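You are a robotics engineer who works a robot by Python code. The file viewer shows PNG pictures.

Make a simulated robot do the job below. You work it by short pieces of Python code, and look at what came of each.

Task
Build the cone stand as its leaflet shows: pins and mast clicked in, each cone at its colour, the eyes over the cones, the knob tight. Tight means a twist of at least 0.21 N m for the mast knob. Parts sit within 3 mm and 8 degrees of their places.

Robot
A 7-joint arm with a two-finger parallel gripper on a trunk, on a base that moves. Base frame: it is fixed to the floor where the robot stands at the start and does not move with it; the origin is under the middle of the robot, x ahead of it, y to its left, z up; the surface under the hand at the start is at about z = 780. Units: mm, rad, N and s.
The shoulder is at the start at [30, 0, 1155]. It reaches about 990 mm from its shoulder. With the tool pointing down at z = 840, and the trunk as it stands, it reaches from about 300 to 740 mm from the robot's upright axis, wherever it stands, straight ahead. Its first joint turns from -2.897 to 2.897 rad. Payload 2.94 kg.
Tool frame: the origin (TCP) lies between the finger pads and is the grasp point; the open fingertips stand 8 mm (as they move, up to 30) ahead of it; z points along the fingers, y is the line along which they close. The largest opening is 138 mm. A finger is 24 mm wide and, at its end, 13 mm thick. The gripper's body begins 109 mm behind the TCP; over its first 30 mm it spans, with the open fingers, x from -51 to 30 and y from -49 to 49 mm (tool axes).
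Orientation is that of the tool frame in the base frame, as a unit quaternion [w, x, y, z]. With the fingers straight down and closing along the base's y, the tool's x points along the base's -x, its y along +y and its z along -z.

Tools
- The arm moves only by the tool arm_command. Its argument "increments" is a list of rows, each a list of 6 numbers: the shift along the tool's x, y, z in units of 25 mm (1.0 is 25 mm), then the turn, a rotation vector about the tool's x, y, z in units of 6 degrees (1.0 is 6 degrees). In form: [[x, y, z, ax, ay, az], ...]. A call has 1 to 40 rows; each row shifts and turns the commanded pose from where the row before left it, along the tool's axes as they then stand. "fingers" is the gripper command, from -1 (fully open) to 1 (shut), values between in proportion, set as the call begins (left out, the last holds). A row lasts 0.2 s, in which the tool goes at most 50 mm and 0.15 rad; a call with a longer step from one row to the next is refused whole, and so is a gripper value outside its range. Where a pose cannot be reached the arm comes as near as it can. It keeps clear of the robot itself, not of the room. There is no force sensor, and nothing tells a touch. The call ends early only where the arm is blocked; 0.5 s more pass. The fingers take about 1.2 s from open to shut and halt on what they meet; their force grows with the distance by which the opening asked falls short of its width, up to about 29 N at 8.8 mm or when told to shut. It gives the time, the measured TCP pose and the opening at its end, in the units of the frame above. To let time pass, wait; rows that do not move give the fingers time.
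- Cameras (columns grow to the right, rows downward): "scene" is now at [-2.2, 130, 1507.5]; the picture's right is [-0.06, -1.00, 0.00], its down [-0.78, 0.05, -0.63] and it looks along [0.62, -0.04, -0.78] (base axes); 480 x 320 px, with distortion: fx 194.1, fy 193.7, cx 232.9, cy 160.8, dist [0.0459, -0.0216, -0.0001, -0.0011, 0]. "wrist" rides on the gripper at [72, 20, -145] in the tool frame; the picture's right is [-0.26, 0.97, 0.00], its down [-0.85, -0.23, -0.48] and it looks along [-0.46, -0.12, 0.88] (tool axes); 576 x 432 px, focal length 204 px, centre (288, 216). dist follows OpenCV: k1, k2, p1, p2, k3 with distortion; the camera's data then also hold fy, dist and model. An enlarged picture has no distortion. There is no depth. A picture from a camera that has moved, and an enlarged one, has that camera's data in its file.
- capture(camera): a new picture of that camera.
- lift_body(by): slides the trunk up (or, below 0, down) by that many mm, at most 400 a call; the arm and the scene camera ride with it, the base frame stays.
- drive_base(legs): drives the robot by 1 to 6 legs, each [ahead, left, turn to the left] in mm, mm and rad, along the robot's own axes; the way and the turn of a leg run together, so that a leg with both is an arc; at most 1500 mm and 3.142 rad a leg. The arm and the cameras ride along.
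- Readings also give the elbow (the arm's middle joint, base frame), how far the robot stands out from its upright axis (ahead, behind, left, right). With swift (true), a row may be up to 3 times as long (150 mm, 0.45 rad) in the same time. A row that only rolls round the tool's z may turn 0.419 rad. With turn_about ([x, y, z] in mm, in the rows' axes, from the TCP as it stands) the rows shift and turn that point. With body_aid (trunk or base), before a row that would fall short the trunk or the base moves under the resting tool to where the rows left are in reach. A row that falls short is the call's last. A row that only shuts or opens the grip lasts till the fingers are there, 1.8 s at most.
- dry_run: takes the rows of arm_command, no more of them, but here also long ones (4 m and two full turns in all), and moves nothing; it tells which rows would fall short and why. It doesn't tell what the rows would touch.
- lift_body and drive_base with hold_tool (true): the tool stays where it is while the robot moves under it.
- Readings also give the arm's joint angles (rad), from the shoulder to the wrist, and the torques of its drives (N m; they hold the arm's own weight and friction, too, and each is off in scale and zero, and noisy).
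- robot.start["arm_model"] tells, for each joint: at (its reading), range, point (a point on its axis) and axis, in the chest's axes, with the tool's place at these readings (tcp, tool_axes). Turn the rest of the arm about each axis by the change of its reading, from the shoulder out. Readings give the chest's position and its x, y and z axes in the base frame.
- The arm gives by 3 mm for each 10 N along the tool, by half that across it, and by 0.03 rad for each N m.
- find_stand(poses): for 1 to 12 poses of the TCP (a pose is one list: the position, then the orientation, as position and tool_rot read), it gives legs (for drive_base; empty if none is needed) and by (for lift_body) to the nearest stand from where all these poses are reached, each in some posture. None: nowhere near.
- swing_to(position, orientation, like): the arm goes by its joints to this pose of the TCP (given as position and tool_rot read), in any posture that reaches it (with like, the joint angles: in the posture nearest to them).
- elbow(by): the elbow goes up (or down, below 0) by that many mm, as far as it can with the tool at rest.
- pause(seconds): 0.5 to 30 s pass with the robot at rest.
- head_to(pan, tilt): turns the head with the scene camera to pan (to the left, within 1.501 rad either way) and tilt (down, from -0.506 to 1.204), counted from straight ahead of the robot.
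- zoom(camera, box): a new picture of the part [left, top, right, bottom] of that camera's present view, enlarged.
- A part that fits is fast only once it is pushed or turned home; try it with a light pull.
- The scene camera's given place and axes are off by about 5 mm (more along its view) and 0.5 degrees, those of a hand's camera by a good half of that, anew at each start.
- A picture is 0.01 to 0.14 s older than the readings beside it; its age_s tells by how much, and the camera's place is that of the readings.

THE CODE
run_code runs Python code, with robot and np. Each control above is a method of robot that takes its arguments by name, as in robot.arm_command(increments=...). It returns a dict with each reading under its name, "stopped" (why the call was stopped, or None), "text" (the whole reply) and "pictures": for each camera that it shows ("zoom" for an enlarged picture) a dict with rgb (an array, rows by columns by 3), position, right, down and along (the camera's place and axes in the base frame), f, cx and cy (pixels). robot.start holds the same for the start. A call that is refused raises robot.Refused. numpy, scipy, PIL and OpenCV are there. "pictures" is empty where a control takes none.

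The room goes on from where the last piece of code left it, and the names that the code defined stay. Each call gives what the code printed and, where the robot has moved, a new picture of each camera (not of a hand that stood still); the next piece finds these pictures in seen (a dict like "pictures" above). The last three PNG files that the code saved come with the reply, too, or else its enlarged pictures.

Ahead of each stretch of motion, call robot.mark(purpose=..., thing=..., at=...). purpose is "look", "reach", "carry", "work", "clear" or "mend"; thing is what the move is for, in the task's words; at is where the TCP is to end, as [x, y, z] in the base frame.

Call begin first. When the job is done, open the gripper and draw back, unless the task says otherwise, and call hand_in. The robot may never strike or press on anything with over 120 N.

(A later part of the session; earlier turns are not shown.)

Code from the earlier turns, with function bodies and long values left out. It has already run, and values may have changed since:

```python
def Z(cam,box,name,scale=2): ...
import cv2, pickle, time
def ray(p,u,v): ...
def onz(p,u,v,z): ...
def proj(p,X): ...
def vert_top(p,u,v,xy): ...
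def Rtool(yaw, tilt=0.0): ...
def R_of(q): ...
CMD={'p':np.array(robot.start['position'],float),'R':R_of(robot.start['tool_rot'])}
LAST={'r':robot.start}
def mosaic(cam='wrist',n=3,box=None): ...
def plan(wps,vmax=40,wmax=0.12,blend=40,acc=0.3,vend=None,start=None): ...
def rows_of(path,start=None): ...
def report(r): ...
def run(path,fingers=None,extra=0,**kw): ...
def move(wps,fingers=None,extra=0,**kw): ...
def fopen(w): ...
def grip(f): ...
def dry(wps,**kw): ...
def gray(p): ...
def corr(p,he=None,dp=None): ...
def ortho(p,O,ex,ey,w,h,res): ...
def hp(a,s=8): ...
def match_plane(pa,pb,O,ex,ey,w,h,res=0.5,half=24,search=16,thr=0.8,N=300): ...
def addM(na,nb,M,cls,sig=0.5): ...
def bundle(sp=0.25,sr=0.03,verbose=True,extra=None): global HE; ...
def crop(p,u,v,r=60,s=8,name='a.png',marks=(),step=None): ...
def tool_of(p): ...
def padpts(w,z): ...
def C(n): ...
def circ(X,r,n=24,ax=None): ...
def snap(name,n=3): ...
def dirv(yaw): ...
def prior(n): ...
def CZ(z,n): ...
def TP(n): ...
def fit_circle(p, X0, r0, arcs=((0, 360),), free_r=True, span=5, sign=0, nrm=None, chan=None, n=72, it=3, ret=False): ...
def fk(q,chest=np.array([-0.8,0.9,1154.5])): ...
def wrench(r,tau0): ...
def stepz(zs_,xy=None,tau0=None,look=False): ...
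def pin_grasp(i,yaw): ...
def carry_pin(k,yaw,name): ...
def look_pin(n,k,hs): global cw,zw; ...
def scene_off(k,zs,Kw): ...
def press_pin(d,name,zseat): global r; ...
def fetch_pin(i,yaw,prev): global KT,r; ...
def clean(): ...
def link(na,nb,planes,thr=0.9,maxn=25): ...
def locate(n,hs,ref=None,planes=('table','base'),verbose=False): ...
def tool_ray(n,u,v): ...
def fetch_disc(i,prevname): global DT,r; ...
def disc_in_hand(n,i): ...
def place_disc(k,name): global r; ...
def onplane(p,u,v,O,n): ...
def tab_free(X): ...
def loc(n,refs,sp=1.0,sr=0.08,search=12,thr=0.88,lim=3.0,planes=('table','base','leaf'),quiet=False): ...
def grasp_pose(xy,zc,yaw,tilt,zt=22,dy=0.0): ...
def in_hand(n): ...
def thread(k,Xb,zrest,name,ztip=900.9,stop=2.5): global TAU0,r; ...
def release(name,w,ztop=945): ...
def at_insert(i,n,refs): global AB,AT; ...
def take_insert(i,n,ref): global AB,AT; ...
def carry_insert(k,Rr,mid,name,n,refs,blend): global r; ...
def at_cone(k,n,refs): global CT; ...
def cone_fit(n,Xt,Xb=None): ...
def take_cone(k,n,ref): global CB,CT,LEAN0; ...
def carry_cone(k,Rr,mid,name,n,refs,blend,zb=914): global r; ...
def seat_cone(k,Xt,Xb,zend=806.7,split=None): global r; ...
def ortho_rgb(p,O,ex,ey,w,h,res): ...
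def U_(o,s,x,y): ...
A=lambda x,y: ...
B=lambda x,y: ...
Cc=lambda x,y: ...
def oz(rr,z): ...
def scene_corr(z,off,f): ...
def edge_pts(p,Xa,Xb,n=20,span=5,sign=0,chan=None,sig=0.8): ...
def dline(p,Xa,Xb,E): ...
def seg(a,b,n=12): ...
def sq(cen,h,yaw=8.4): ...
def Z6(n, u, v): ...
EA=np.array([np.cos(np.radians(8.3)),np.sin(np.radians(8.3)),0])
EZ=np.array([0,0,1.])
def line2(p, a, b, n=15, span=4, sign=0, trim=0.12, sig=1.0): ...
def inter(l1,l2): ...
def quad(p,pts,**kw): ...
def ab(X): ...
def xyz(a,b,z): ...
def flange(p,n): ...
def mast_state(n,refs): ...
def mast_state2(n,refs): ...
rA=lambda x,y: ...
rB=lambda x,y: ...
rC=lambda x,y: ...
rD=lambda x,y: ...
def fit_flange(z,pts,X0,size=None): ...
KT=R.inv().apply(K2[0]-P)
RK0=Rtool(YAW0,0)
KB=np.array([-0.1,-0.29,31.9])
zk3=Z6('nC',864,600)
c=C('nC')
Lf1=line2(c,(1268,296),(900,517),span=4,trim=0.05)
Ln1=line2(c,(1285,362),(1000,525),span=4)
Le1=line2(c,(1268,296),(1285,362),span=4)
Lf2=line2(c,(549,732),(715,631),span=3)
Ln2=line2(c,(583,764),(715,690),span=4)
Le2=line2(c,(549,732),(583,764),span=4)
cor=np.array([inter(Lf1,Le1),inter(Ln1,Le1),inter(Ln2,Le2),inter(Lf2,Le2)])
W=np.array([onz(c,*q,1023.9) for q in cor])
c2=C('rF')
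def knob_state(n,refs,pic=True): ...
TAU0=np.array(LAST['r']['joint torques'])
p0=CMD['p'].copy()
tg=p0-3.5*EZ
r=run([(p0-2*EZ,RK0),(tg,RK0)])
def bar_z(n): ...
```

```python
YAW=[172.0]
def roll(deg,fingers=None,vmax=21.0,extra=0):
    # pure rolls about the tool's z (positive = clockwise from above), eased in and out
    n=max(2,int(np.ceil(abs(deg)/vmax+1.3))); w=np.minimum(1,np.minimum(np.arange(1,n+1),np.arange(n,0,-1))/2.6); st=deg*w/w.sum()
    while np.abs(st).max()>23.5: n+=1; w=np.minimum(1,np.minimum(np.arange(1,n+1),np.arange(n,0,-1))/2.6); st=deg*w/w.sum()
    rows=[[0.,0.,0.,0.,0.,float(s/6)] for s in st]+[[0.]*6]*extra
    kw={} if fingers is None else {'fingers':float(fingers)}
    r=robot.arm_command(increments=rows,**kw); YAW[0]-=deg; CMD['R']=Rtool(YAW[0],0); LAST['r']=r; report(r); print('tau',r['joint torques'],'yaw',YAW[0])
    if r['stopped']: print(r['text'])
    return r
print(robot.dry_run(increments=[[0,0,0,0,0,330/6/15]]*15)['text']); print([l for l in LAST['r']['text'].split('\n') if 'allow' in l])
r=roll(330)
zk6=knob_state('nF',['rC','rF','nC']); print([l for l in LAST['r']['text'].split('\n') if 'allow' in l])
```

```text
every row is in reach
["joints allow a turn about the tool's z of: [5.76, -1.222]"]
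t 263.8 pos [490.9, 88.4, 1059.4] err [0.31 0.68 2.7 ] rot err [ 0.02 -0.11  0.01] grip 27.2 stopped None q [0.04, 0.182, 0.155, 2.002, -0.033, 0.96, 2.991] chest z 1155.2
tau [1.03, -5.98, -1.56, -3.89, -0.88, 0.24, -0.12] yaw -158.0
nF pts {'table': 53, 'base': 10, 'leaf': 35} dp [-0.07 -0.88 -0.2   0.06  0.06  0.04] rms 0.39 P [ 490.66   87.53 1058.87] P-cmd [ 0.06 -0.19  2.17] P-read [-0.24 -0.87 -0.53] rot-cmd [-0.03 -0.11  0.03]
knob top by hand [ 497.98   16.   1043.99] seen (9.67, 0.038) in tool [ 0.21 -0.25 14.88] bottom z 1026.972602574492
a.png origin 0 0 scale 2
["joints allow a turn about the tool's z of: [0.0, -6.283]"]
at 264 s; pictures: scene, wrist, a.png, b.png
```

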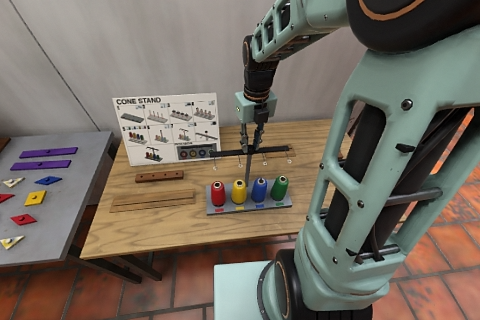

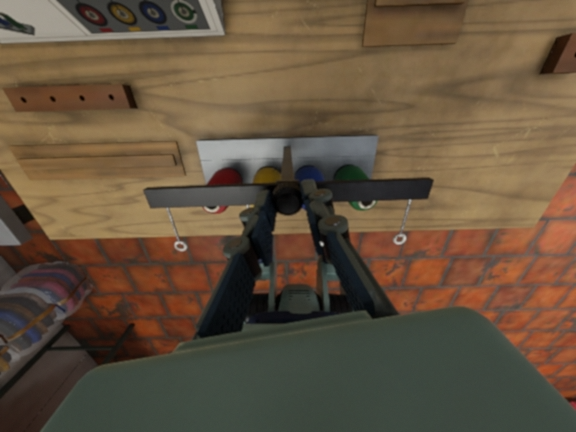

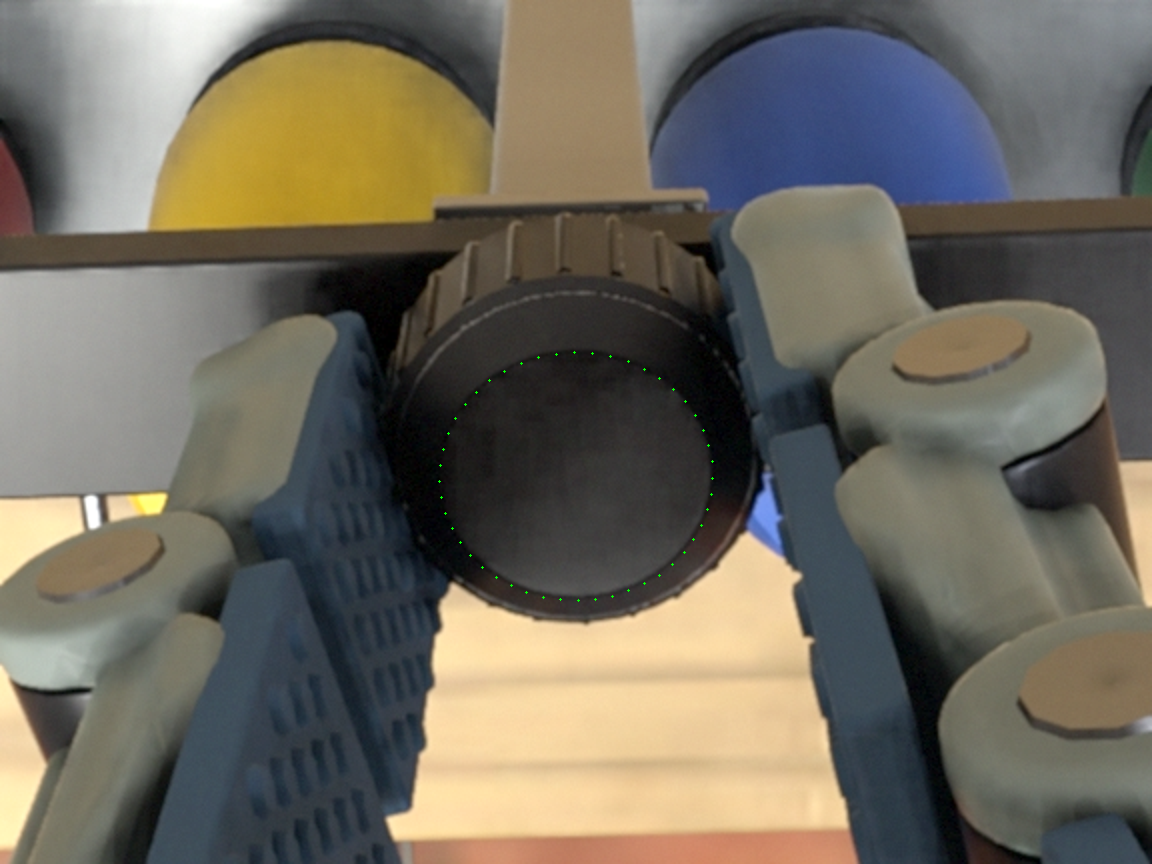

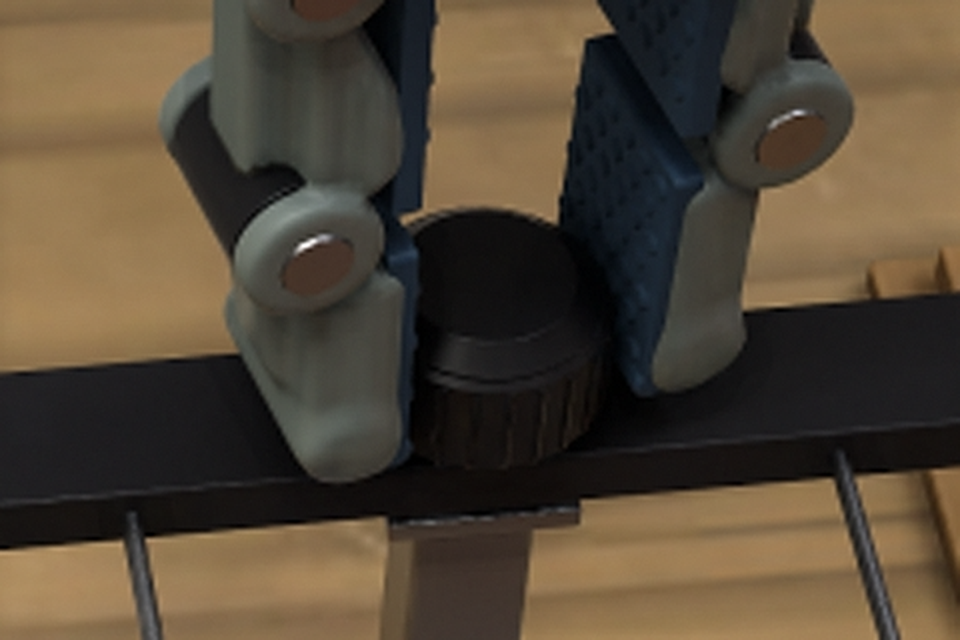

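```python
def wind_back(deg,w=38):
    n=int(np.ceil(deg/23.5+1.3)); wt=np.minimum(1,np.minimum(np.arange(1,n+1),np.arange(n,0,-1))/2.6); st=-deg*wt/wt.sum()
    while np.abs(st).max()>23.5: n+=1; wt=np.minimum(1,np.minimum(np.arange(1,n+1),np.arange(n,0,-1))/2.6); st=-deg*wt/wt.sum()
    r=robot.arm_command(increments=[[0.]*6]+[[0.,0.,0.,0.,0.,float(s/6)] for s in st],fingers=fopen(w)); YAW[0]+=deg; CMD['R']=Rtool(YAW[0],0); LAST['r']=r; report(r); print('tau',r['joint torques']); return r
robot.mark(purpose='work',thing='screw the knob on',at=[float(CMD['p'][0]),float(CMD['p'][1]),1055.8])
r=wind_back(330)
p=snap('nG'); P,R=loc('nG',['nC']); z=Z6('nG',864,600); K=fit_circle(z,xyz(498,16.1,1044),9.65,span=6); print(ab(K[0]),K[1:],'in tool',R.inv().apply(K[0]-P))
crop(z,288,216,288,2,'a.png',[proj(z,circ(K[0],K[1],48))]); zs_g=Z('scene',[235,138,265,158],'b.png',2)
```

```text
t 267.8 pos [490.2, 86.9, 1056.7] err [-0.39 -0.82  0.  ] rot err [-0.13 -0.22 -0.02] grip 38.1 stopped None q [0.75, 0.29, 0.977, 2.005, -0.293, 0.99, -2.527] chest z 1154.8
tau [0.46, -5.03, 2.34, -4.38, 0.0, -0.06, -0.16]
nG pts {'table': 25, 'base': 25, 'leaf': 25} dp [-0.62 -1.15  0.5  -0.06 -0.04 -0.01] rms 1.12 P [ 489.78   85.95 1057.51] P-cmd [-0.81 -1.77  0.81] P-read [-0.42 -0.95  0.81] rot-cmd [-0.32 -0.22 -0.17]
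[ 498.06   16.14 1044.  ] (9.59, 0.029) in tool [ 0.39 -2.07 13.51]
a.png origin 0 0 scale 2
at 268 s; pictures: scene, wrist, a.png, b.png
```

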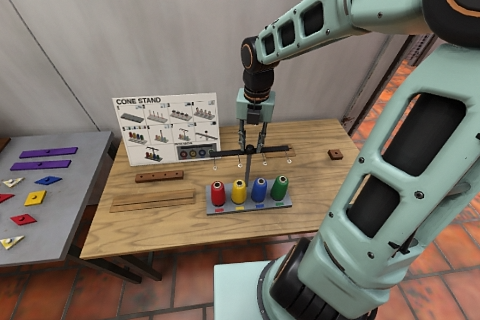

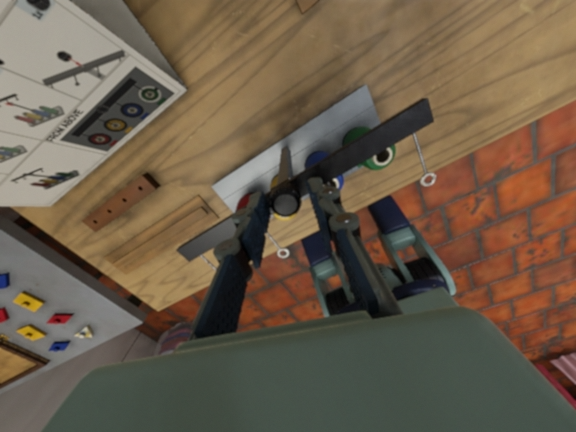

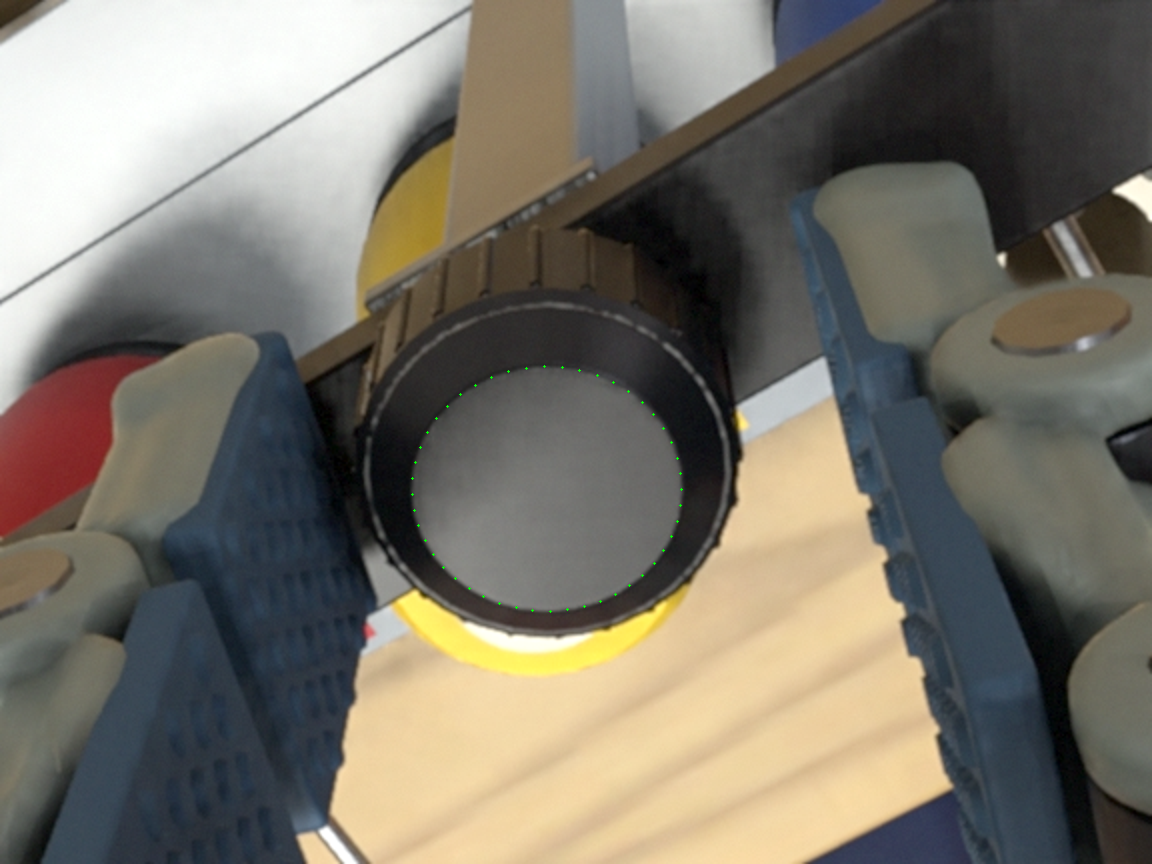

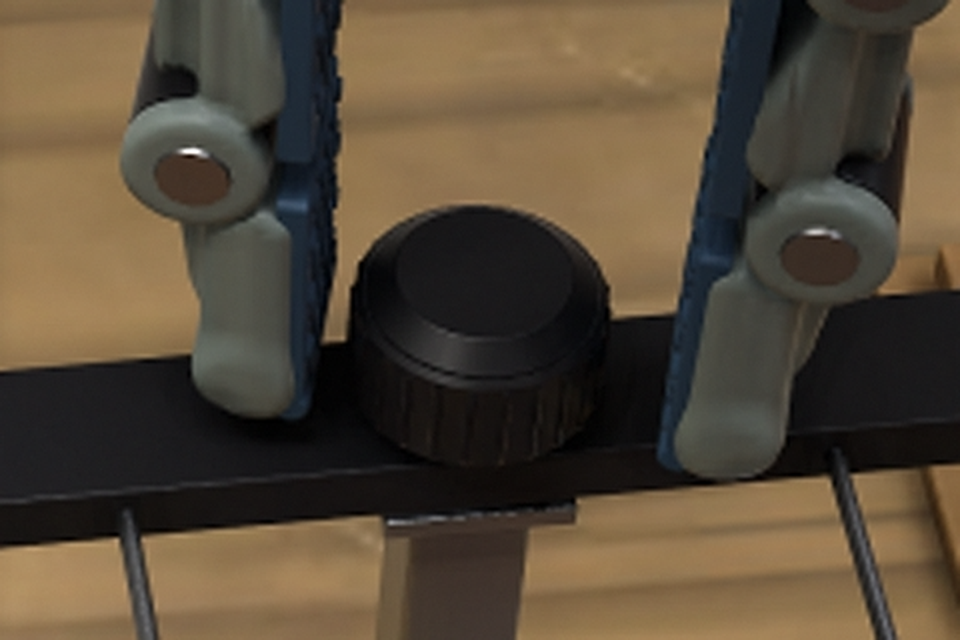

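```python
def stroke(deg,vmax=21.0):
    n=max(2,int(np.ceil(abs(deg)/vmax+1.3))); w=np.minimum(1,np.minimum(np.arange(1,n+1),np.arange(n,0,-1))/2.6); st=deg*w/w.sum()
    while np.abs(st).max()>23.5: n+=1; w=np.minimum(1,np.minimum(np.arange(1,n+1),np.arange(n,0,-1))/2.6); st=deg*w/w.sum()
    r=robot.arm_command(increments=[[0.]*6]+[[0.,0.,0.,0.,0.,float(s/6)] for s in st],fingers=1.0); YAW[0]-=deg; CMD['R']=Rtool(YAW[0],0); LAST['r']=r; report(r); print('tau',r['joint torques'],'yaw',YAW[0])
    if r['stopped']: print(r['text'])
    return r
def knob_height(n,refs,guess):
    # the knob's top on the stud's axis, from the ray to its centre, against the bar's eyes in the same picture
    p=snap(n); p['free']=False; P,R=loc(n,refs); z=Z6(n,864,600); c=C(n)
    K=fit_circle(z,xyz(498,16.1,guess),9.63,span=6); K=fit_circle(z,K[0],9.63,span=3)
    print('knob top',ab(K[0]),K[1:],'in tool',R.inv().apply(K[0]-P),'on the axis',vert_top(z,*proj(z,K[0]),xyz(498.03,16.1,0)))
    crop(z,288,216,288,2,'a.png',[proj(z,circ(K[0],K[1],48))]); ZS[n]=Z('scene',[235,138,265,158],'b.png',2); ZW[n]=z; return z
ZS={'nG':zs_g}; ZW={'nF':zk6}
r=stroke(330)
z=knob_height('nH',['nF'],1042.9)
```

```text
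t 272.4 pos [490.5, 87.5, 1057.2] err [-0.09 -0.22  0.5 ] rot err [ 0.13 -0.09 -0.1 ] grip 26.0 stopped None q [0.024, 0.182, 0.134, 2.007, -0.026, 0.953, 2.988] chest z 1155.0
tau [1.25, -7.81, -1.84, -4.59, -0.88, 0.17, -0.1] yaw -158.0
nH pts {'table': 25, 'base': 25, 'leaf': 25} dp [-1.27 -0.11 -0.72 -0.08 -0.13  0.07] rms 1.05 P [ 489.24   87.61 1056.06] P-cmd [-1.35 -0.11 -0.64] P-read [-1.26  0.11 -1.14] rot-cmd [ 0.1  -0.26 -0.13]
knob top [ 497.89   16.   1042.9 ] (9.64, 0.035) in tool [ 1.02  0.33 13.17] on the axis (array([ 490.5 ,   87.72, 1043.2 ]), np.float64(0.10311341891454139))
a.png origin 0 0 scale 2
at 272 s; pictures: scene, wrist, a.png, b.png
```

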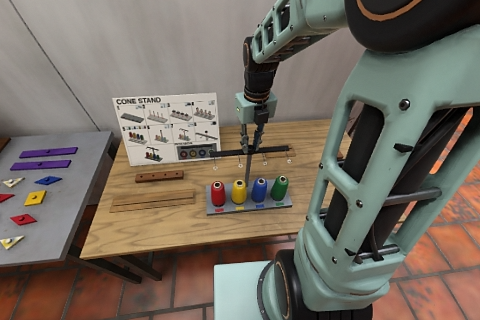

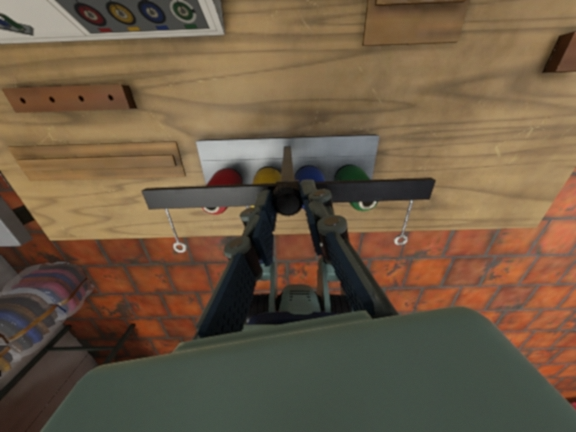

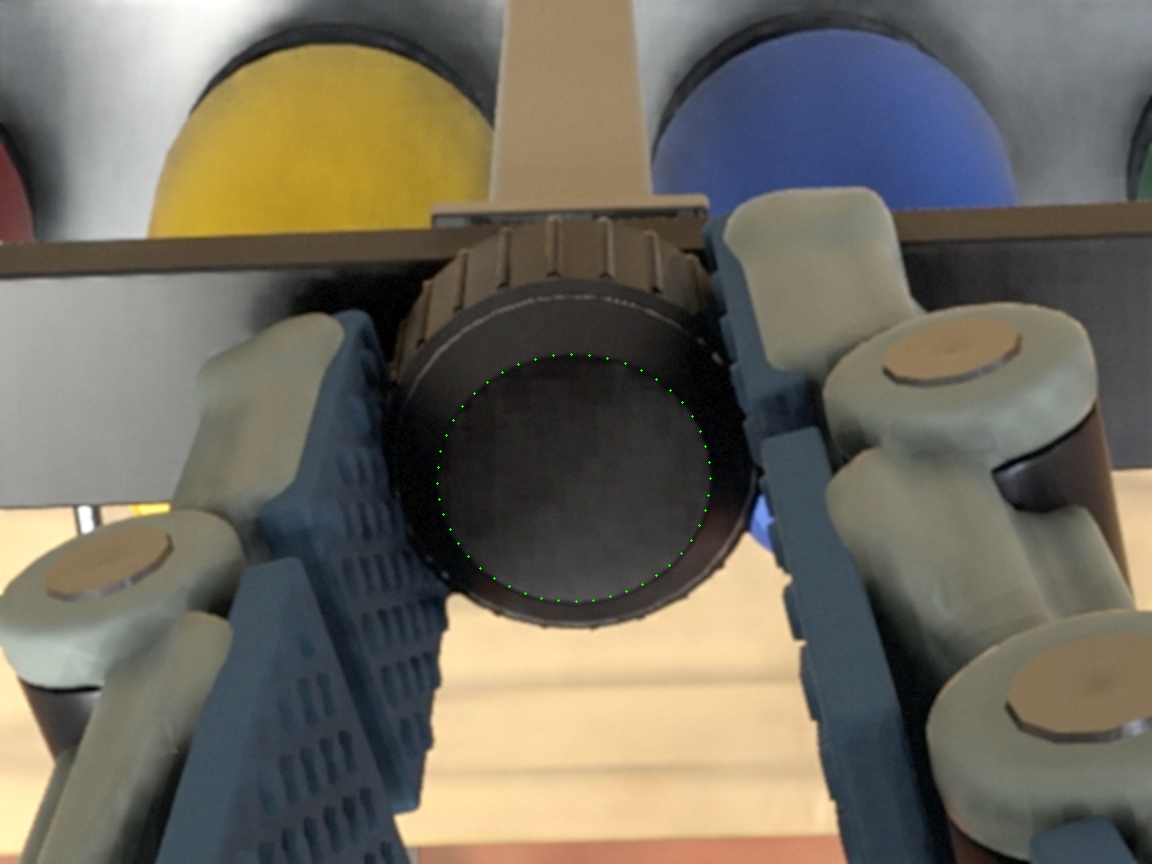

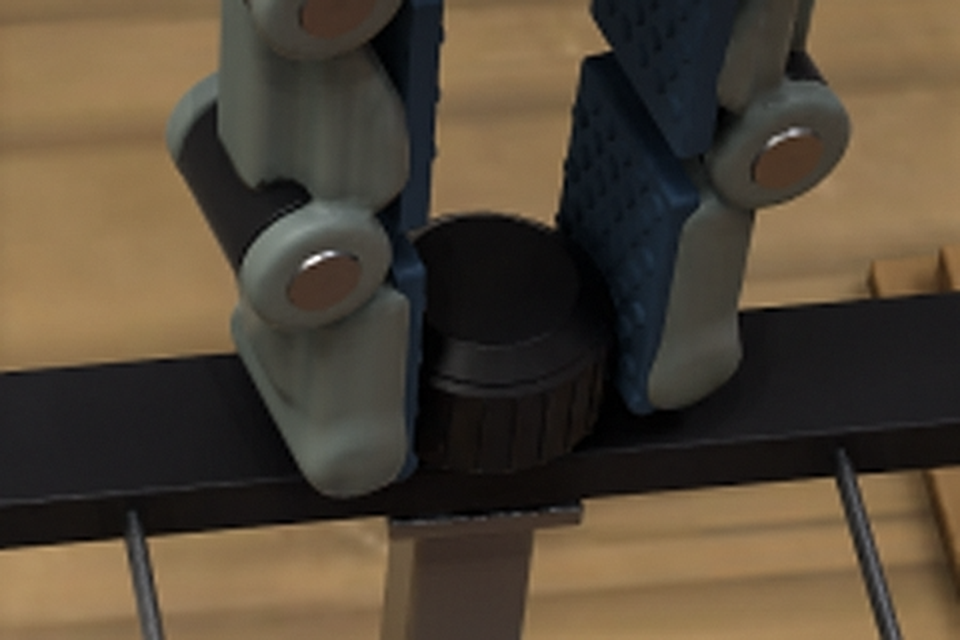

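```python
r=wind_back(330)
p=snap('nI'); P,R=loc('nI',['nC']); z=Z6('nI',864,600); ZW['nI']=z; ZS['nI']=Z('scene',[235,138,265,158],'c.png',2)
K=fit_circle(z,xyz(498,16.1,1043),9.6,span=6); print(ab(K[0]),K[1:],'in tool',R.inv().apply(K[0]-P))
r=stroke(330)
z=knob_height('nJ',['nF'],1042.0)
```

```text
t 276.5 pos [491.5, 86.7, 1057.9] err [ 0.91 -1.02  1.2 ] rot err [ 0.11 -0.12 -0.26] grip 38.4 stopped None q [0.77, 0.298, 0.998, 2.004, -0.3, 0.99, -2.52] chest z 1155.1
tau [0.68, -5.34, 2.37, -4.32, 0.21, -0.03, -0.22]
nI pts {'table': 25, 'base': 22, 'leaf': 25} dp [-0.23 -0.39  0.51 -0.13 -0.    0.05] rms 0.89 P [ 490.95   86.6  1057.92] P-cmd [ 0.36 -1.12  1.22] P-read [-0.55 -0.1   0.02] rot-cmd [-0.02 -0.18 -0.22]
[ 498.1    16.17 1043.  ] (9.61, 0.03) in tool [-0.63 -1.23 14.92]
t 281.1 pos [491.2, 87.8, 1057.2] err [0.61 0.08 0.5 ] rot err [ 0.23  0.04 -0.44] grip 28.0 stopped None q [0.045, 0.185, 0.159, 2.002, -0.03, 0.956, 2.993] chest z 1155.5
tau [1.29, -7.24, -1.55, -4.01, -0.96, 0.12, -0.15] yaw -158.0
nJ pts {'table': 25, 'base': 25, 'leaf': 25} dp [ 0.16 -1.26  0.05  0.06  0.07  0.13] rms 1.4 P [ 491.3    86.59 1057.17] P-cmd [ 0.7  -1.13  0.47] P-read [ 0.1  -1.21 -0.03] rot-cmd [ 0.31 -0.02 -0.25]
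knob top [ 498.02   14.96 1042.  ] (9.69, 0.04) in tool [-0.61 -0.26 15.17] on the axis (array([ 490.62,   86.69, 1041.94]), np.float64(1.1416015359680904))
a.png origin 0 0 scale 2
at 281 s; pictures: scene, wrist, c.png, a.png, b.png
```

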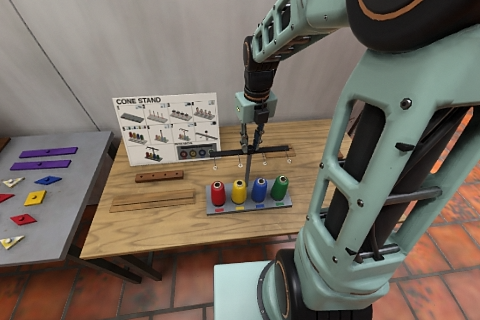

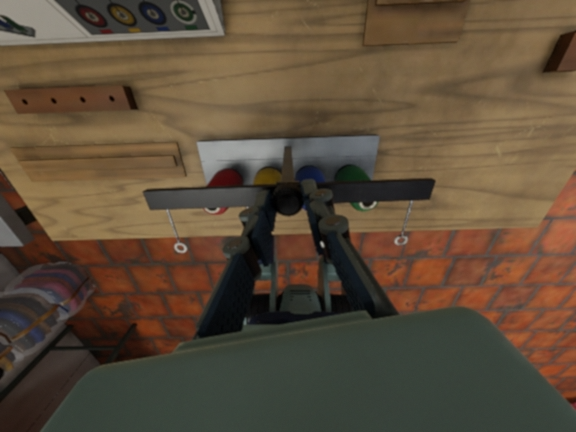

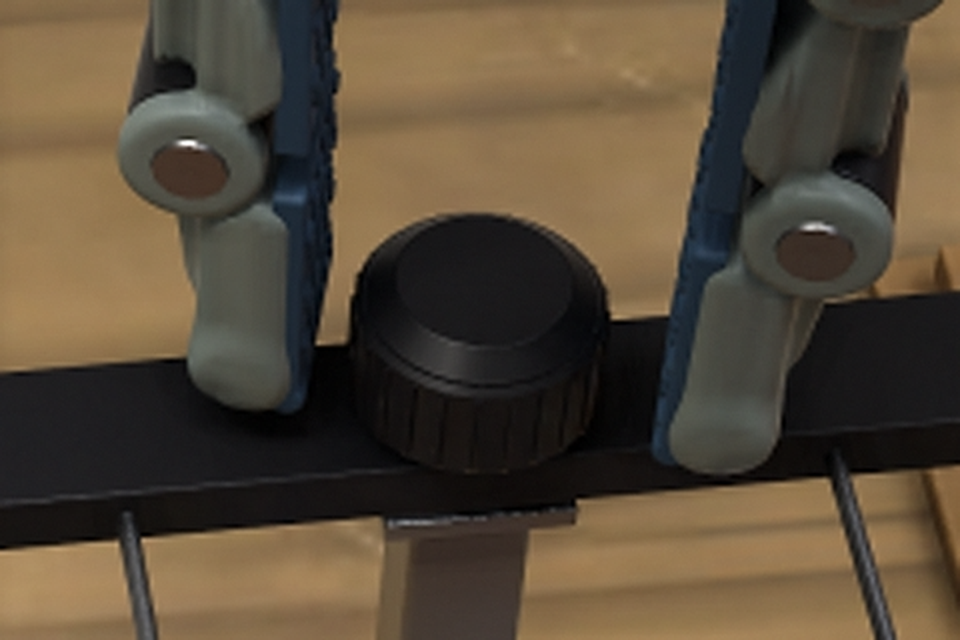

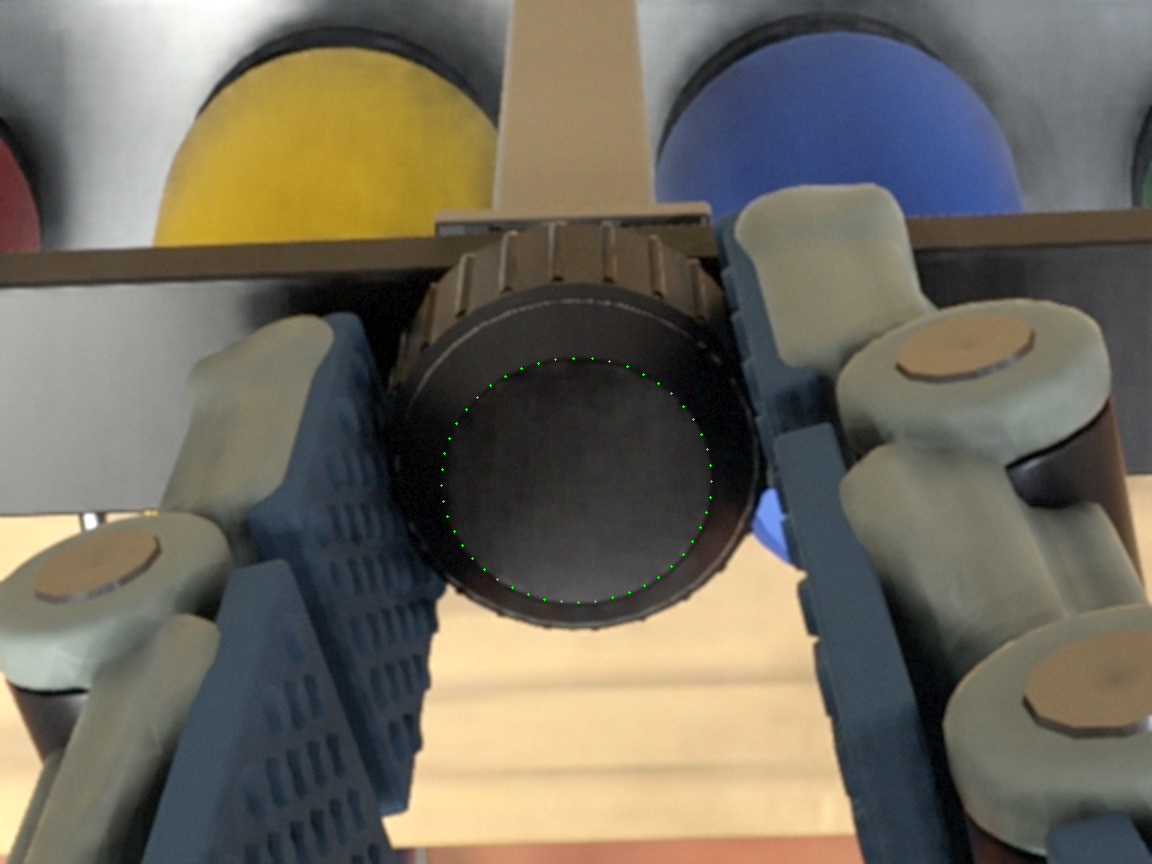

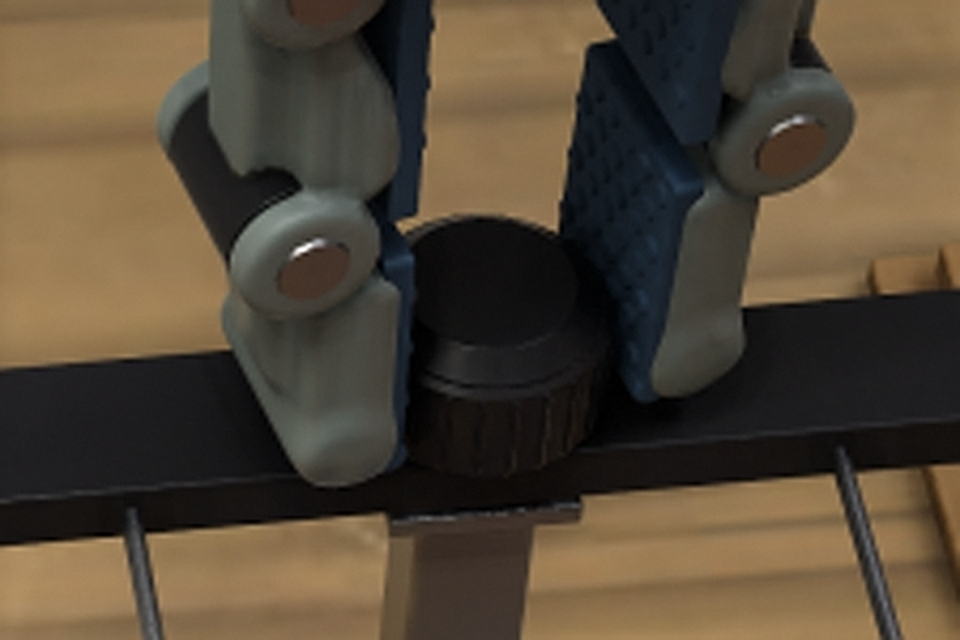

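```python
def gap(z,show=None):
    l=[line2(z,(10,247),(150,236),span=5),line2(z,(330,222),(470,211),span=5)]
    z=dict(z); 
    e1=np.array([onz(z,*q,1023.9) for L_ in l for q in L_]); a_near=ab(e1)[:,0].mean()
    g=cv2.GaussianBlur(z['rgb'].astype(np.float32).mean(2),(0,0),0.8)
    # the flat top's near rim and the silhouette give the knob's place
    X0=onz(z,243,140,1042.0); K=fit_circle(z,X0,9.65,((-70,70),),span=4,free_r=False); K=fit_circle(z,K[0],9.65,((-70,70),),span=2.5,free_r=False)
    o,d=ray(z,*proj(z,K[0])); X=o+d*((a_near+9.75-0.17-o@EA)/(d@EA))
    if show: crop(z,243,170,110,5,show,[proj(z,circ(X,9.65,48)),proj(z,circ(X-[0,0,17],13.8,48)),np.array([q for L_ in l for q in L_])])
    return round(a_near,2),round(X[2]-17-1023.9,2),K[2]
for n in ('nG','nH','nI','nJ'): print(n,gap(ZS[n],{'nI':'a.png','nJ':'b.png'}.get(n)))
```

```text
nG (np.float64(481.49), np.float64(3.26), 0.082)
nH (np.float64(481.42), np.float64(2.43), 0.097)
a.png origin 133 87 scale 5
nI (np.float64(481.5), np.float64(2.31), 0.074)
b.png origin 133 87 scale 5
nJ (np.float64(481.49), np.float64(1.63), 0.138)
at 281 s; pictures: a.png, b.png
```

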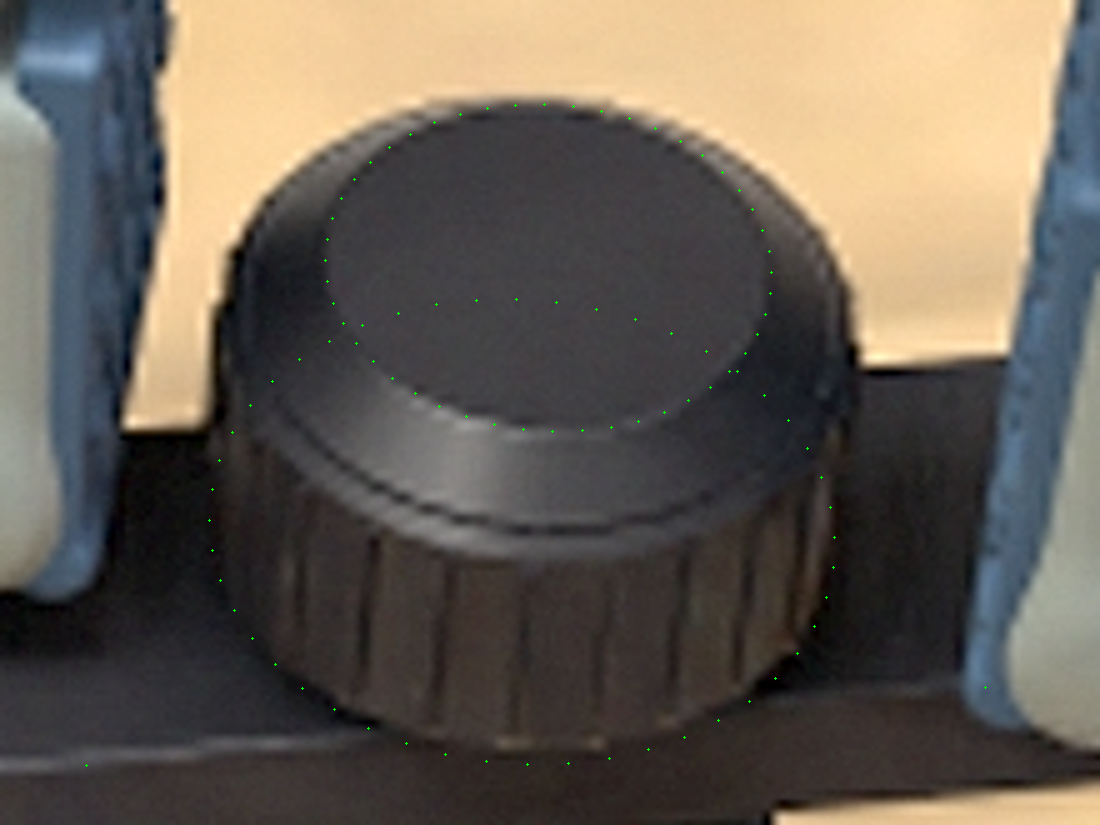

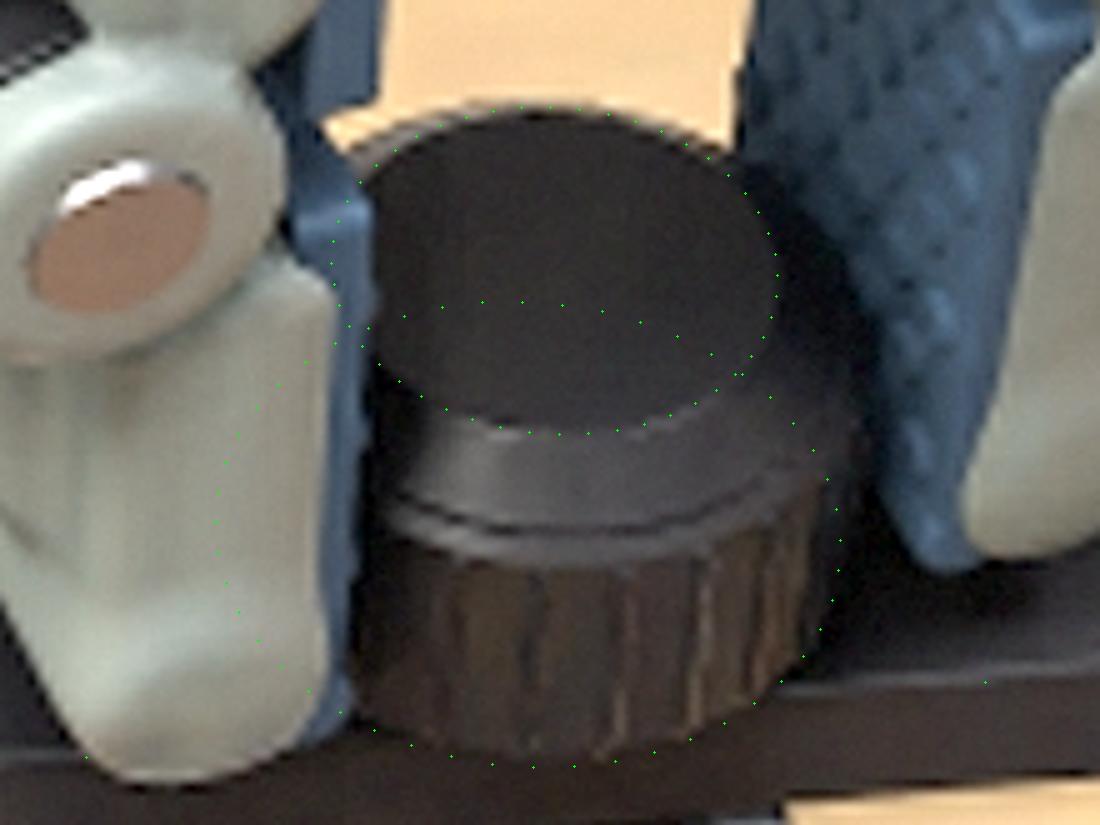

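```python
def tau7(n=12):
    T=[]
    for i in range(n):
        q=robot.capture(camera='scene'); 
        if 'joint torques' not in q: print(q.keys()); return None
        T.append(q['joint torques'])
    T=np.array(T); print('tau7 %.3f +- %.3f'%(T[:,6].mean(),T[:,6].std()),'all',T.mean(0)); return T[:,6].mean()
tau7()
r=wind_back(330); tau7()
r=stroke(210); tau7()
ZS['nK']=Z('scene',[235,138,265,158],'b.png',2); zr=robot.zoom(camera='wrist',box=[240,164,336,236])['pictures']['zoom']; crop(zr,288,216,288,2,'a.png'); ZW['nK']=zr
```

```text
dict_keys(['stopped', 'text', 'taken', 'pictures'])
t 285.6 pos [490.8, 86.7, 1056.9] err [ 0.21 -1.02  0.2 ] rot err [-0.12 -0.11 -0.38] grip 37.8 stopped None q [0.737, 0.288, 0.958, 2.009, -0.283, 0.983, -2.534] chest z 1156.0
tau [0.71, -5.73, 2.04, -4.16, 0.22, -0.04, -0.18]
dict_keys(['stopped', 'text', 'taken', 'pictures'])
t 289.0 pos [490.9, 86.4, 1056.5] err [ 0.31 -1.32 -0.2 ] rot err [ 0.18  0.18 -0.43] grip 27.3 stopped None q [0.255, 0.199, 0.391, 2.004, -0.087, 0.956, 0.953] chest z 1155.6
tau [1.11, -7.67, -1.02, -4.85, -0.72, 0.28, -0.1] yaw -38.0
dict_keys(['stopped', 'text', 'taken', 'pictures'])
a.png origin 0 0 scale 2
at 289 s; pictures: scene, wrist, b.png, a.png
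```

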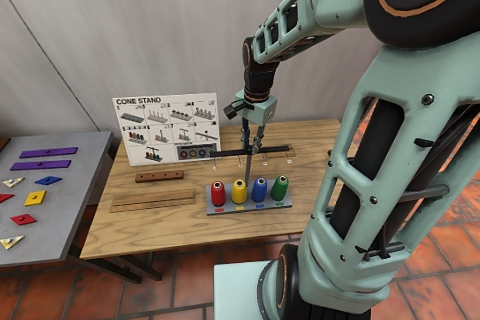

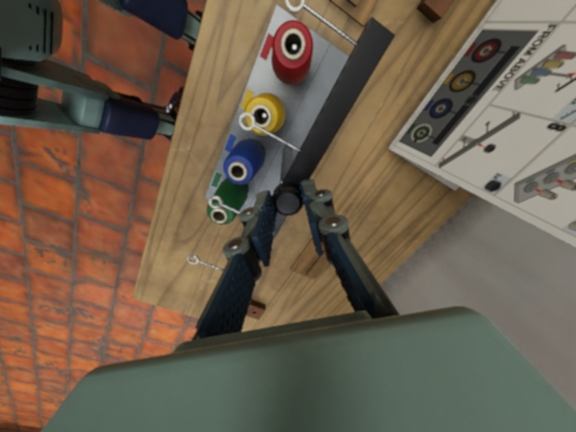

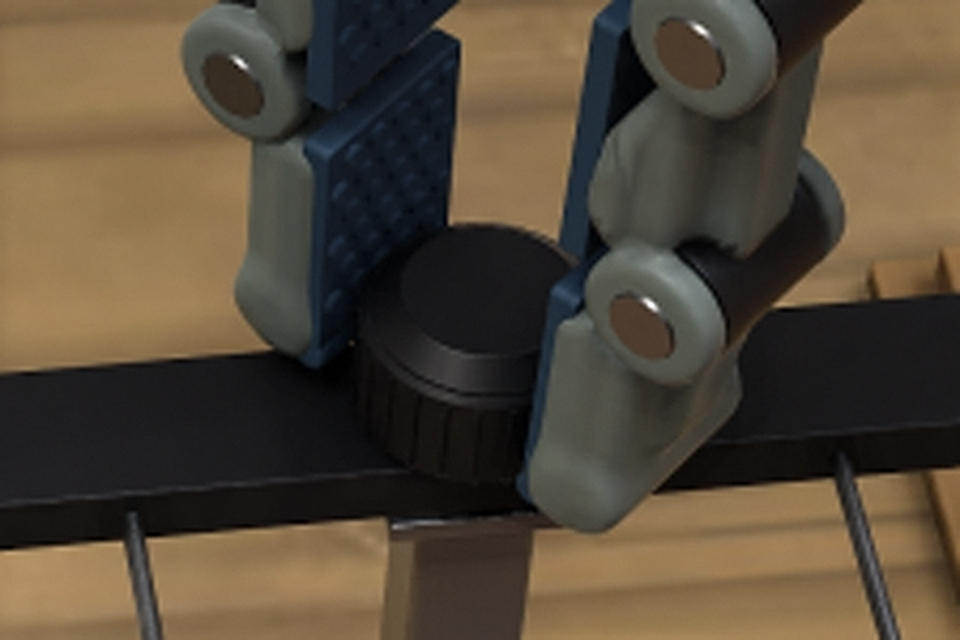

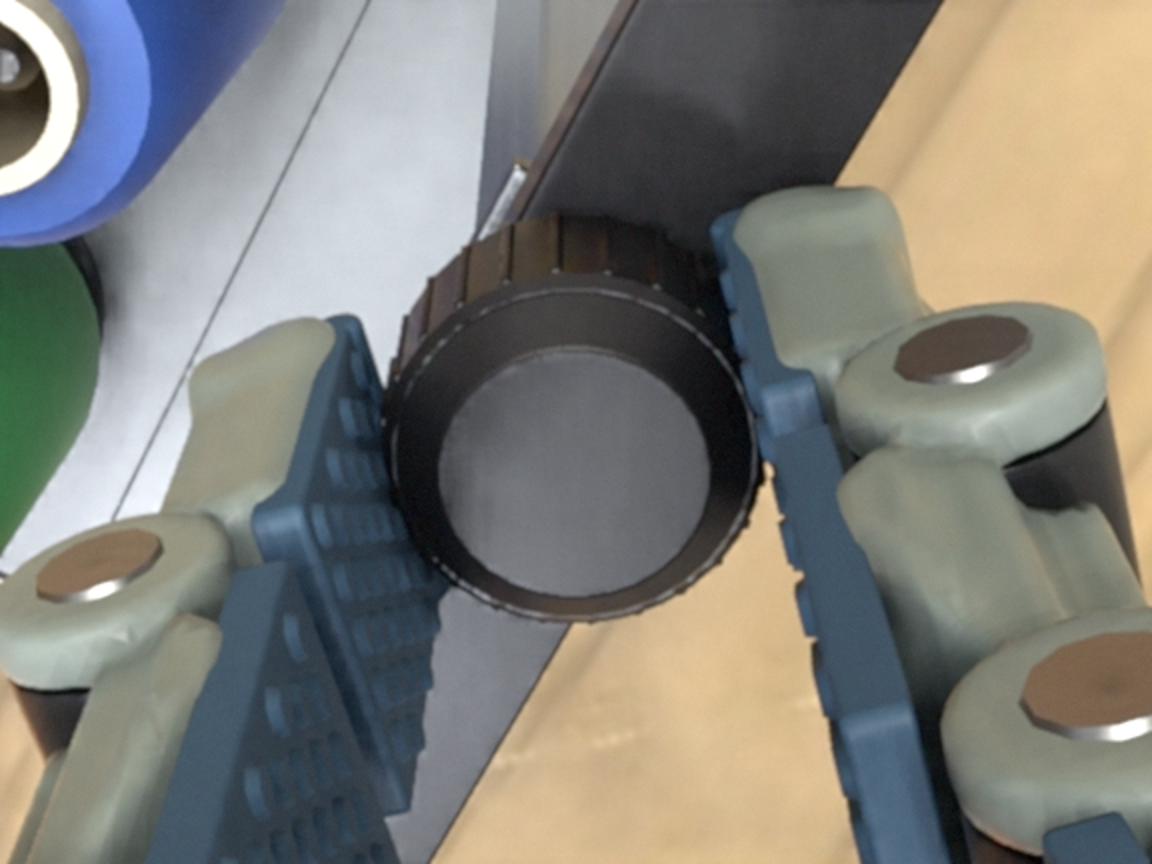

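```python
def look(n):
    ZS[n]=Z('scene',[235,138,265,158],'b.png',2); zr=robot.zoom(camera='wrist',box=[240,164,336,236])['pictures']['zoom']; crop(zr,288,216,288,2,'a.png'); ZW[n]=zr
r=roll(60)
if r['joint torques'][6]<-0.03: r=roll(60)
look('nL'); print(gap(ZS['nL']))
```

```text
t 290.3 pos [490.4, 86.2, 1056.3] err [-0.19 -1.52 -0.4 ] rot err [ 0.09  0.08 -0.6 ] grip 27.3 stopped None q [0.126, 0.188, 0.246, 2.005, -0.052, 0.953, 1.97] chest z 1155.6
tau [1.06, -8.49, -1.15, -5.29, -0.81, 0.12, -0.11] yaw -98.0
t 291.6 pos [490.9, 86.7, 1055.5] err [ 0.31 -1.02 -1.2 ] rot err [ 0.13 -0.09 -0.68] grip 27.3 stopped None q [0.003, 0.183, 0.113, 2.009, -0.023, 0.949, 2.995] chest z 1155.6
tau [1.24, -8.6, -1.85, -5.29, -0.93, 0.11, -0.1] yaw -158.0
a.png origin 0 0 scale 2
(np.float64(481.55), np.float64(0.67), 0.14)
at 292 s; pictures: scene, wrist, b.png, a.png
```

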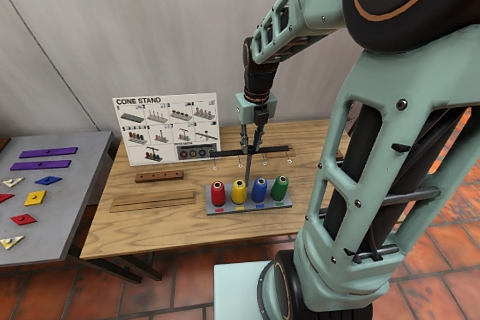

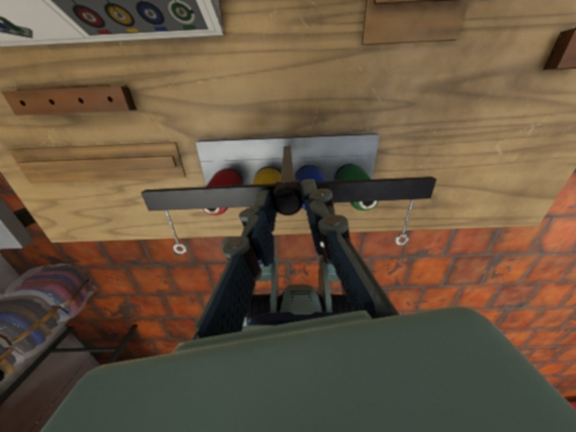

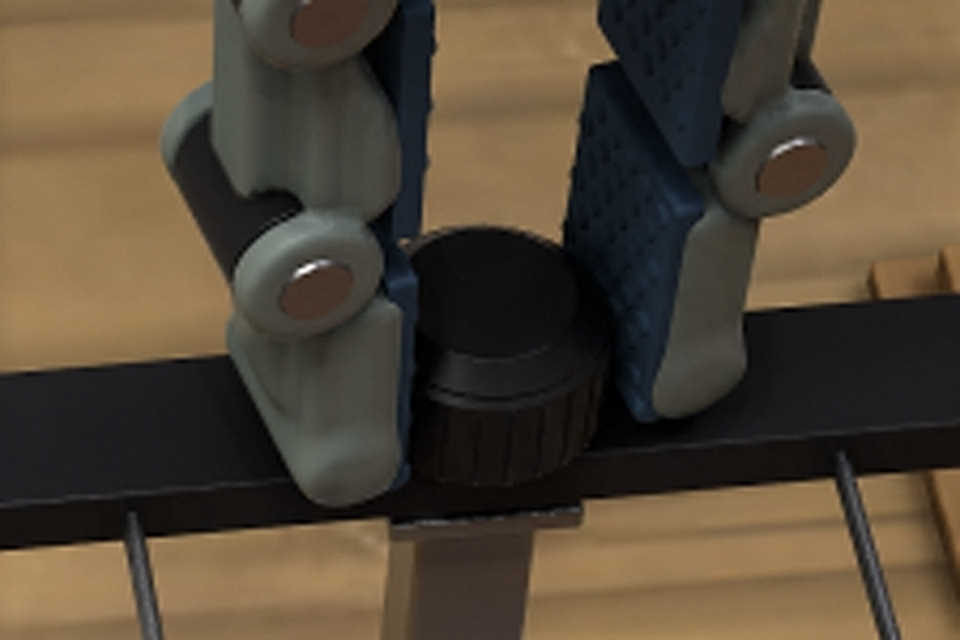

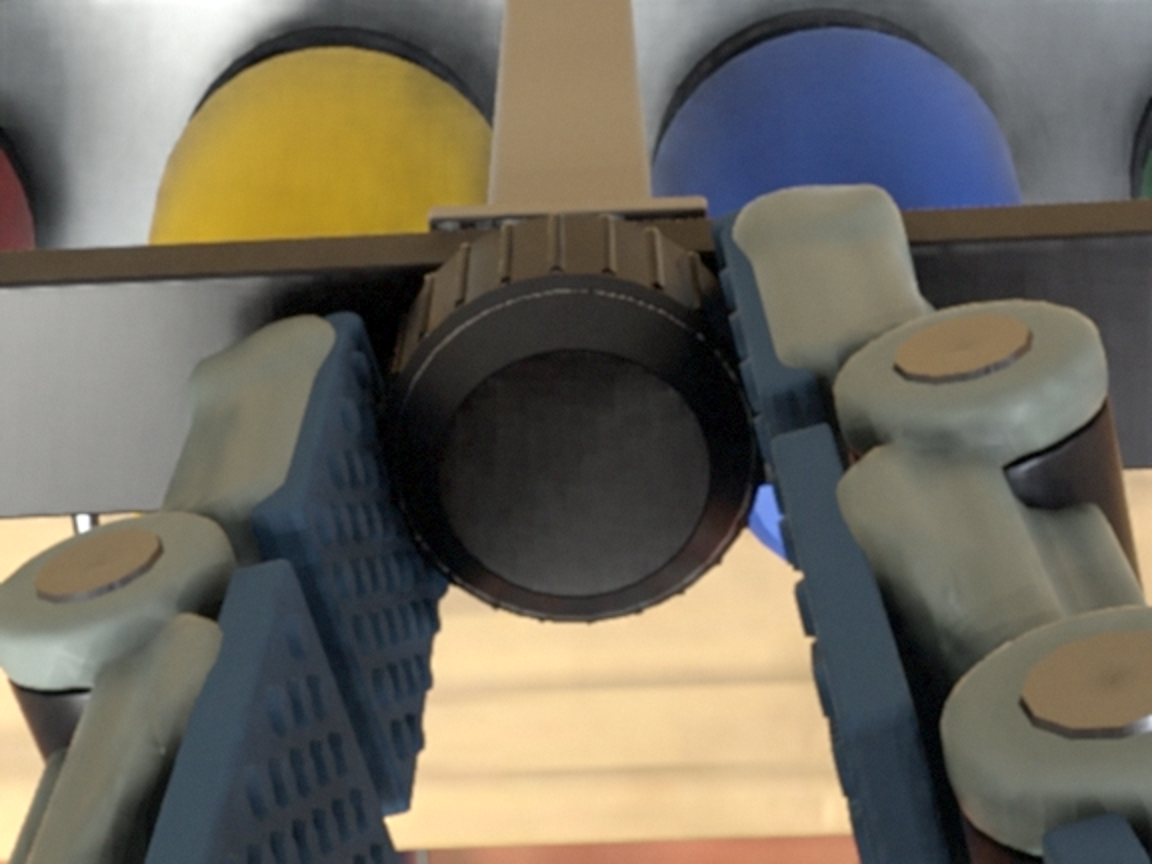

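```python
r=wind_back(330)
r=stroke(60); tot=60
while r['joint torques'][6]<-0.04 and tot<320 and not r['stopped']:
    r=roll(45); tot+=45
look('nM'); print(tot,gap(ZS['nM']))
```

```text
t 295.7 pos [489.7, 87.4, 1056.1] err [-0.89 -0.32 -0.6 ] rot err [-0.   -0.   -0.15] grip 37.7 stopped None q [0.749, 0.291, 0.97, 2.007, -0.286, 0.986, -2.532] chest z 1155.8
tau [0.59, -5.48, 1.96, -4.36, 0.22, -0.18, -0.1]
t 297.7 pos [490.2, 89.4, 1056.5] err [-0.39  1.68 -0.2 ] rot err [ 0.29 -0.19 -0.4 ] grip 26.3 stopped None q [0.572, 0.239, 0.756, 2.007, -0.194, 0.965, -1.564] chest z 1155.7
tau [1.17, -6.84, -0.13, -4.92, -1.03, 0.23, -0.11] yaw 112.0
t 298.8 pos [490.5, 89.4, 1056.4] err [-0.09  1.68 -0.3 ] rot err [ 0.19 -0.29 -0.41] grip 26.3 stopped None q [0.456, 0.215, 0.62, 2.011, -0.15, 0.955, -0.82] chest z 1155.7
tau [1.37, -6.9, -1.11, -4.29, -1.38, 1.05, -0.1] yaw 67.0
t 299.9 pos [489.9, 87.9, 1056.0] err [-0.69  0.18 -0.7 ] rot err [ 0.16 -0.2   0.49] grip 26.2 stopped None q [0.349, 0.202, 0.499, 2.009, -0.115, 0.955, -0.084] chest z 1155.7
tau [1.46, -8.01, -0.95, -5.54, -0.19, 0.09, 0.44] yaw 22.0
a.png origin 0 0 scale 2
150 (np.float64(481.36), np.float64(0.47), 0.14)
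at 300 s; pictures: scene, wrist, b.png, a.png
```

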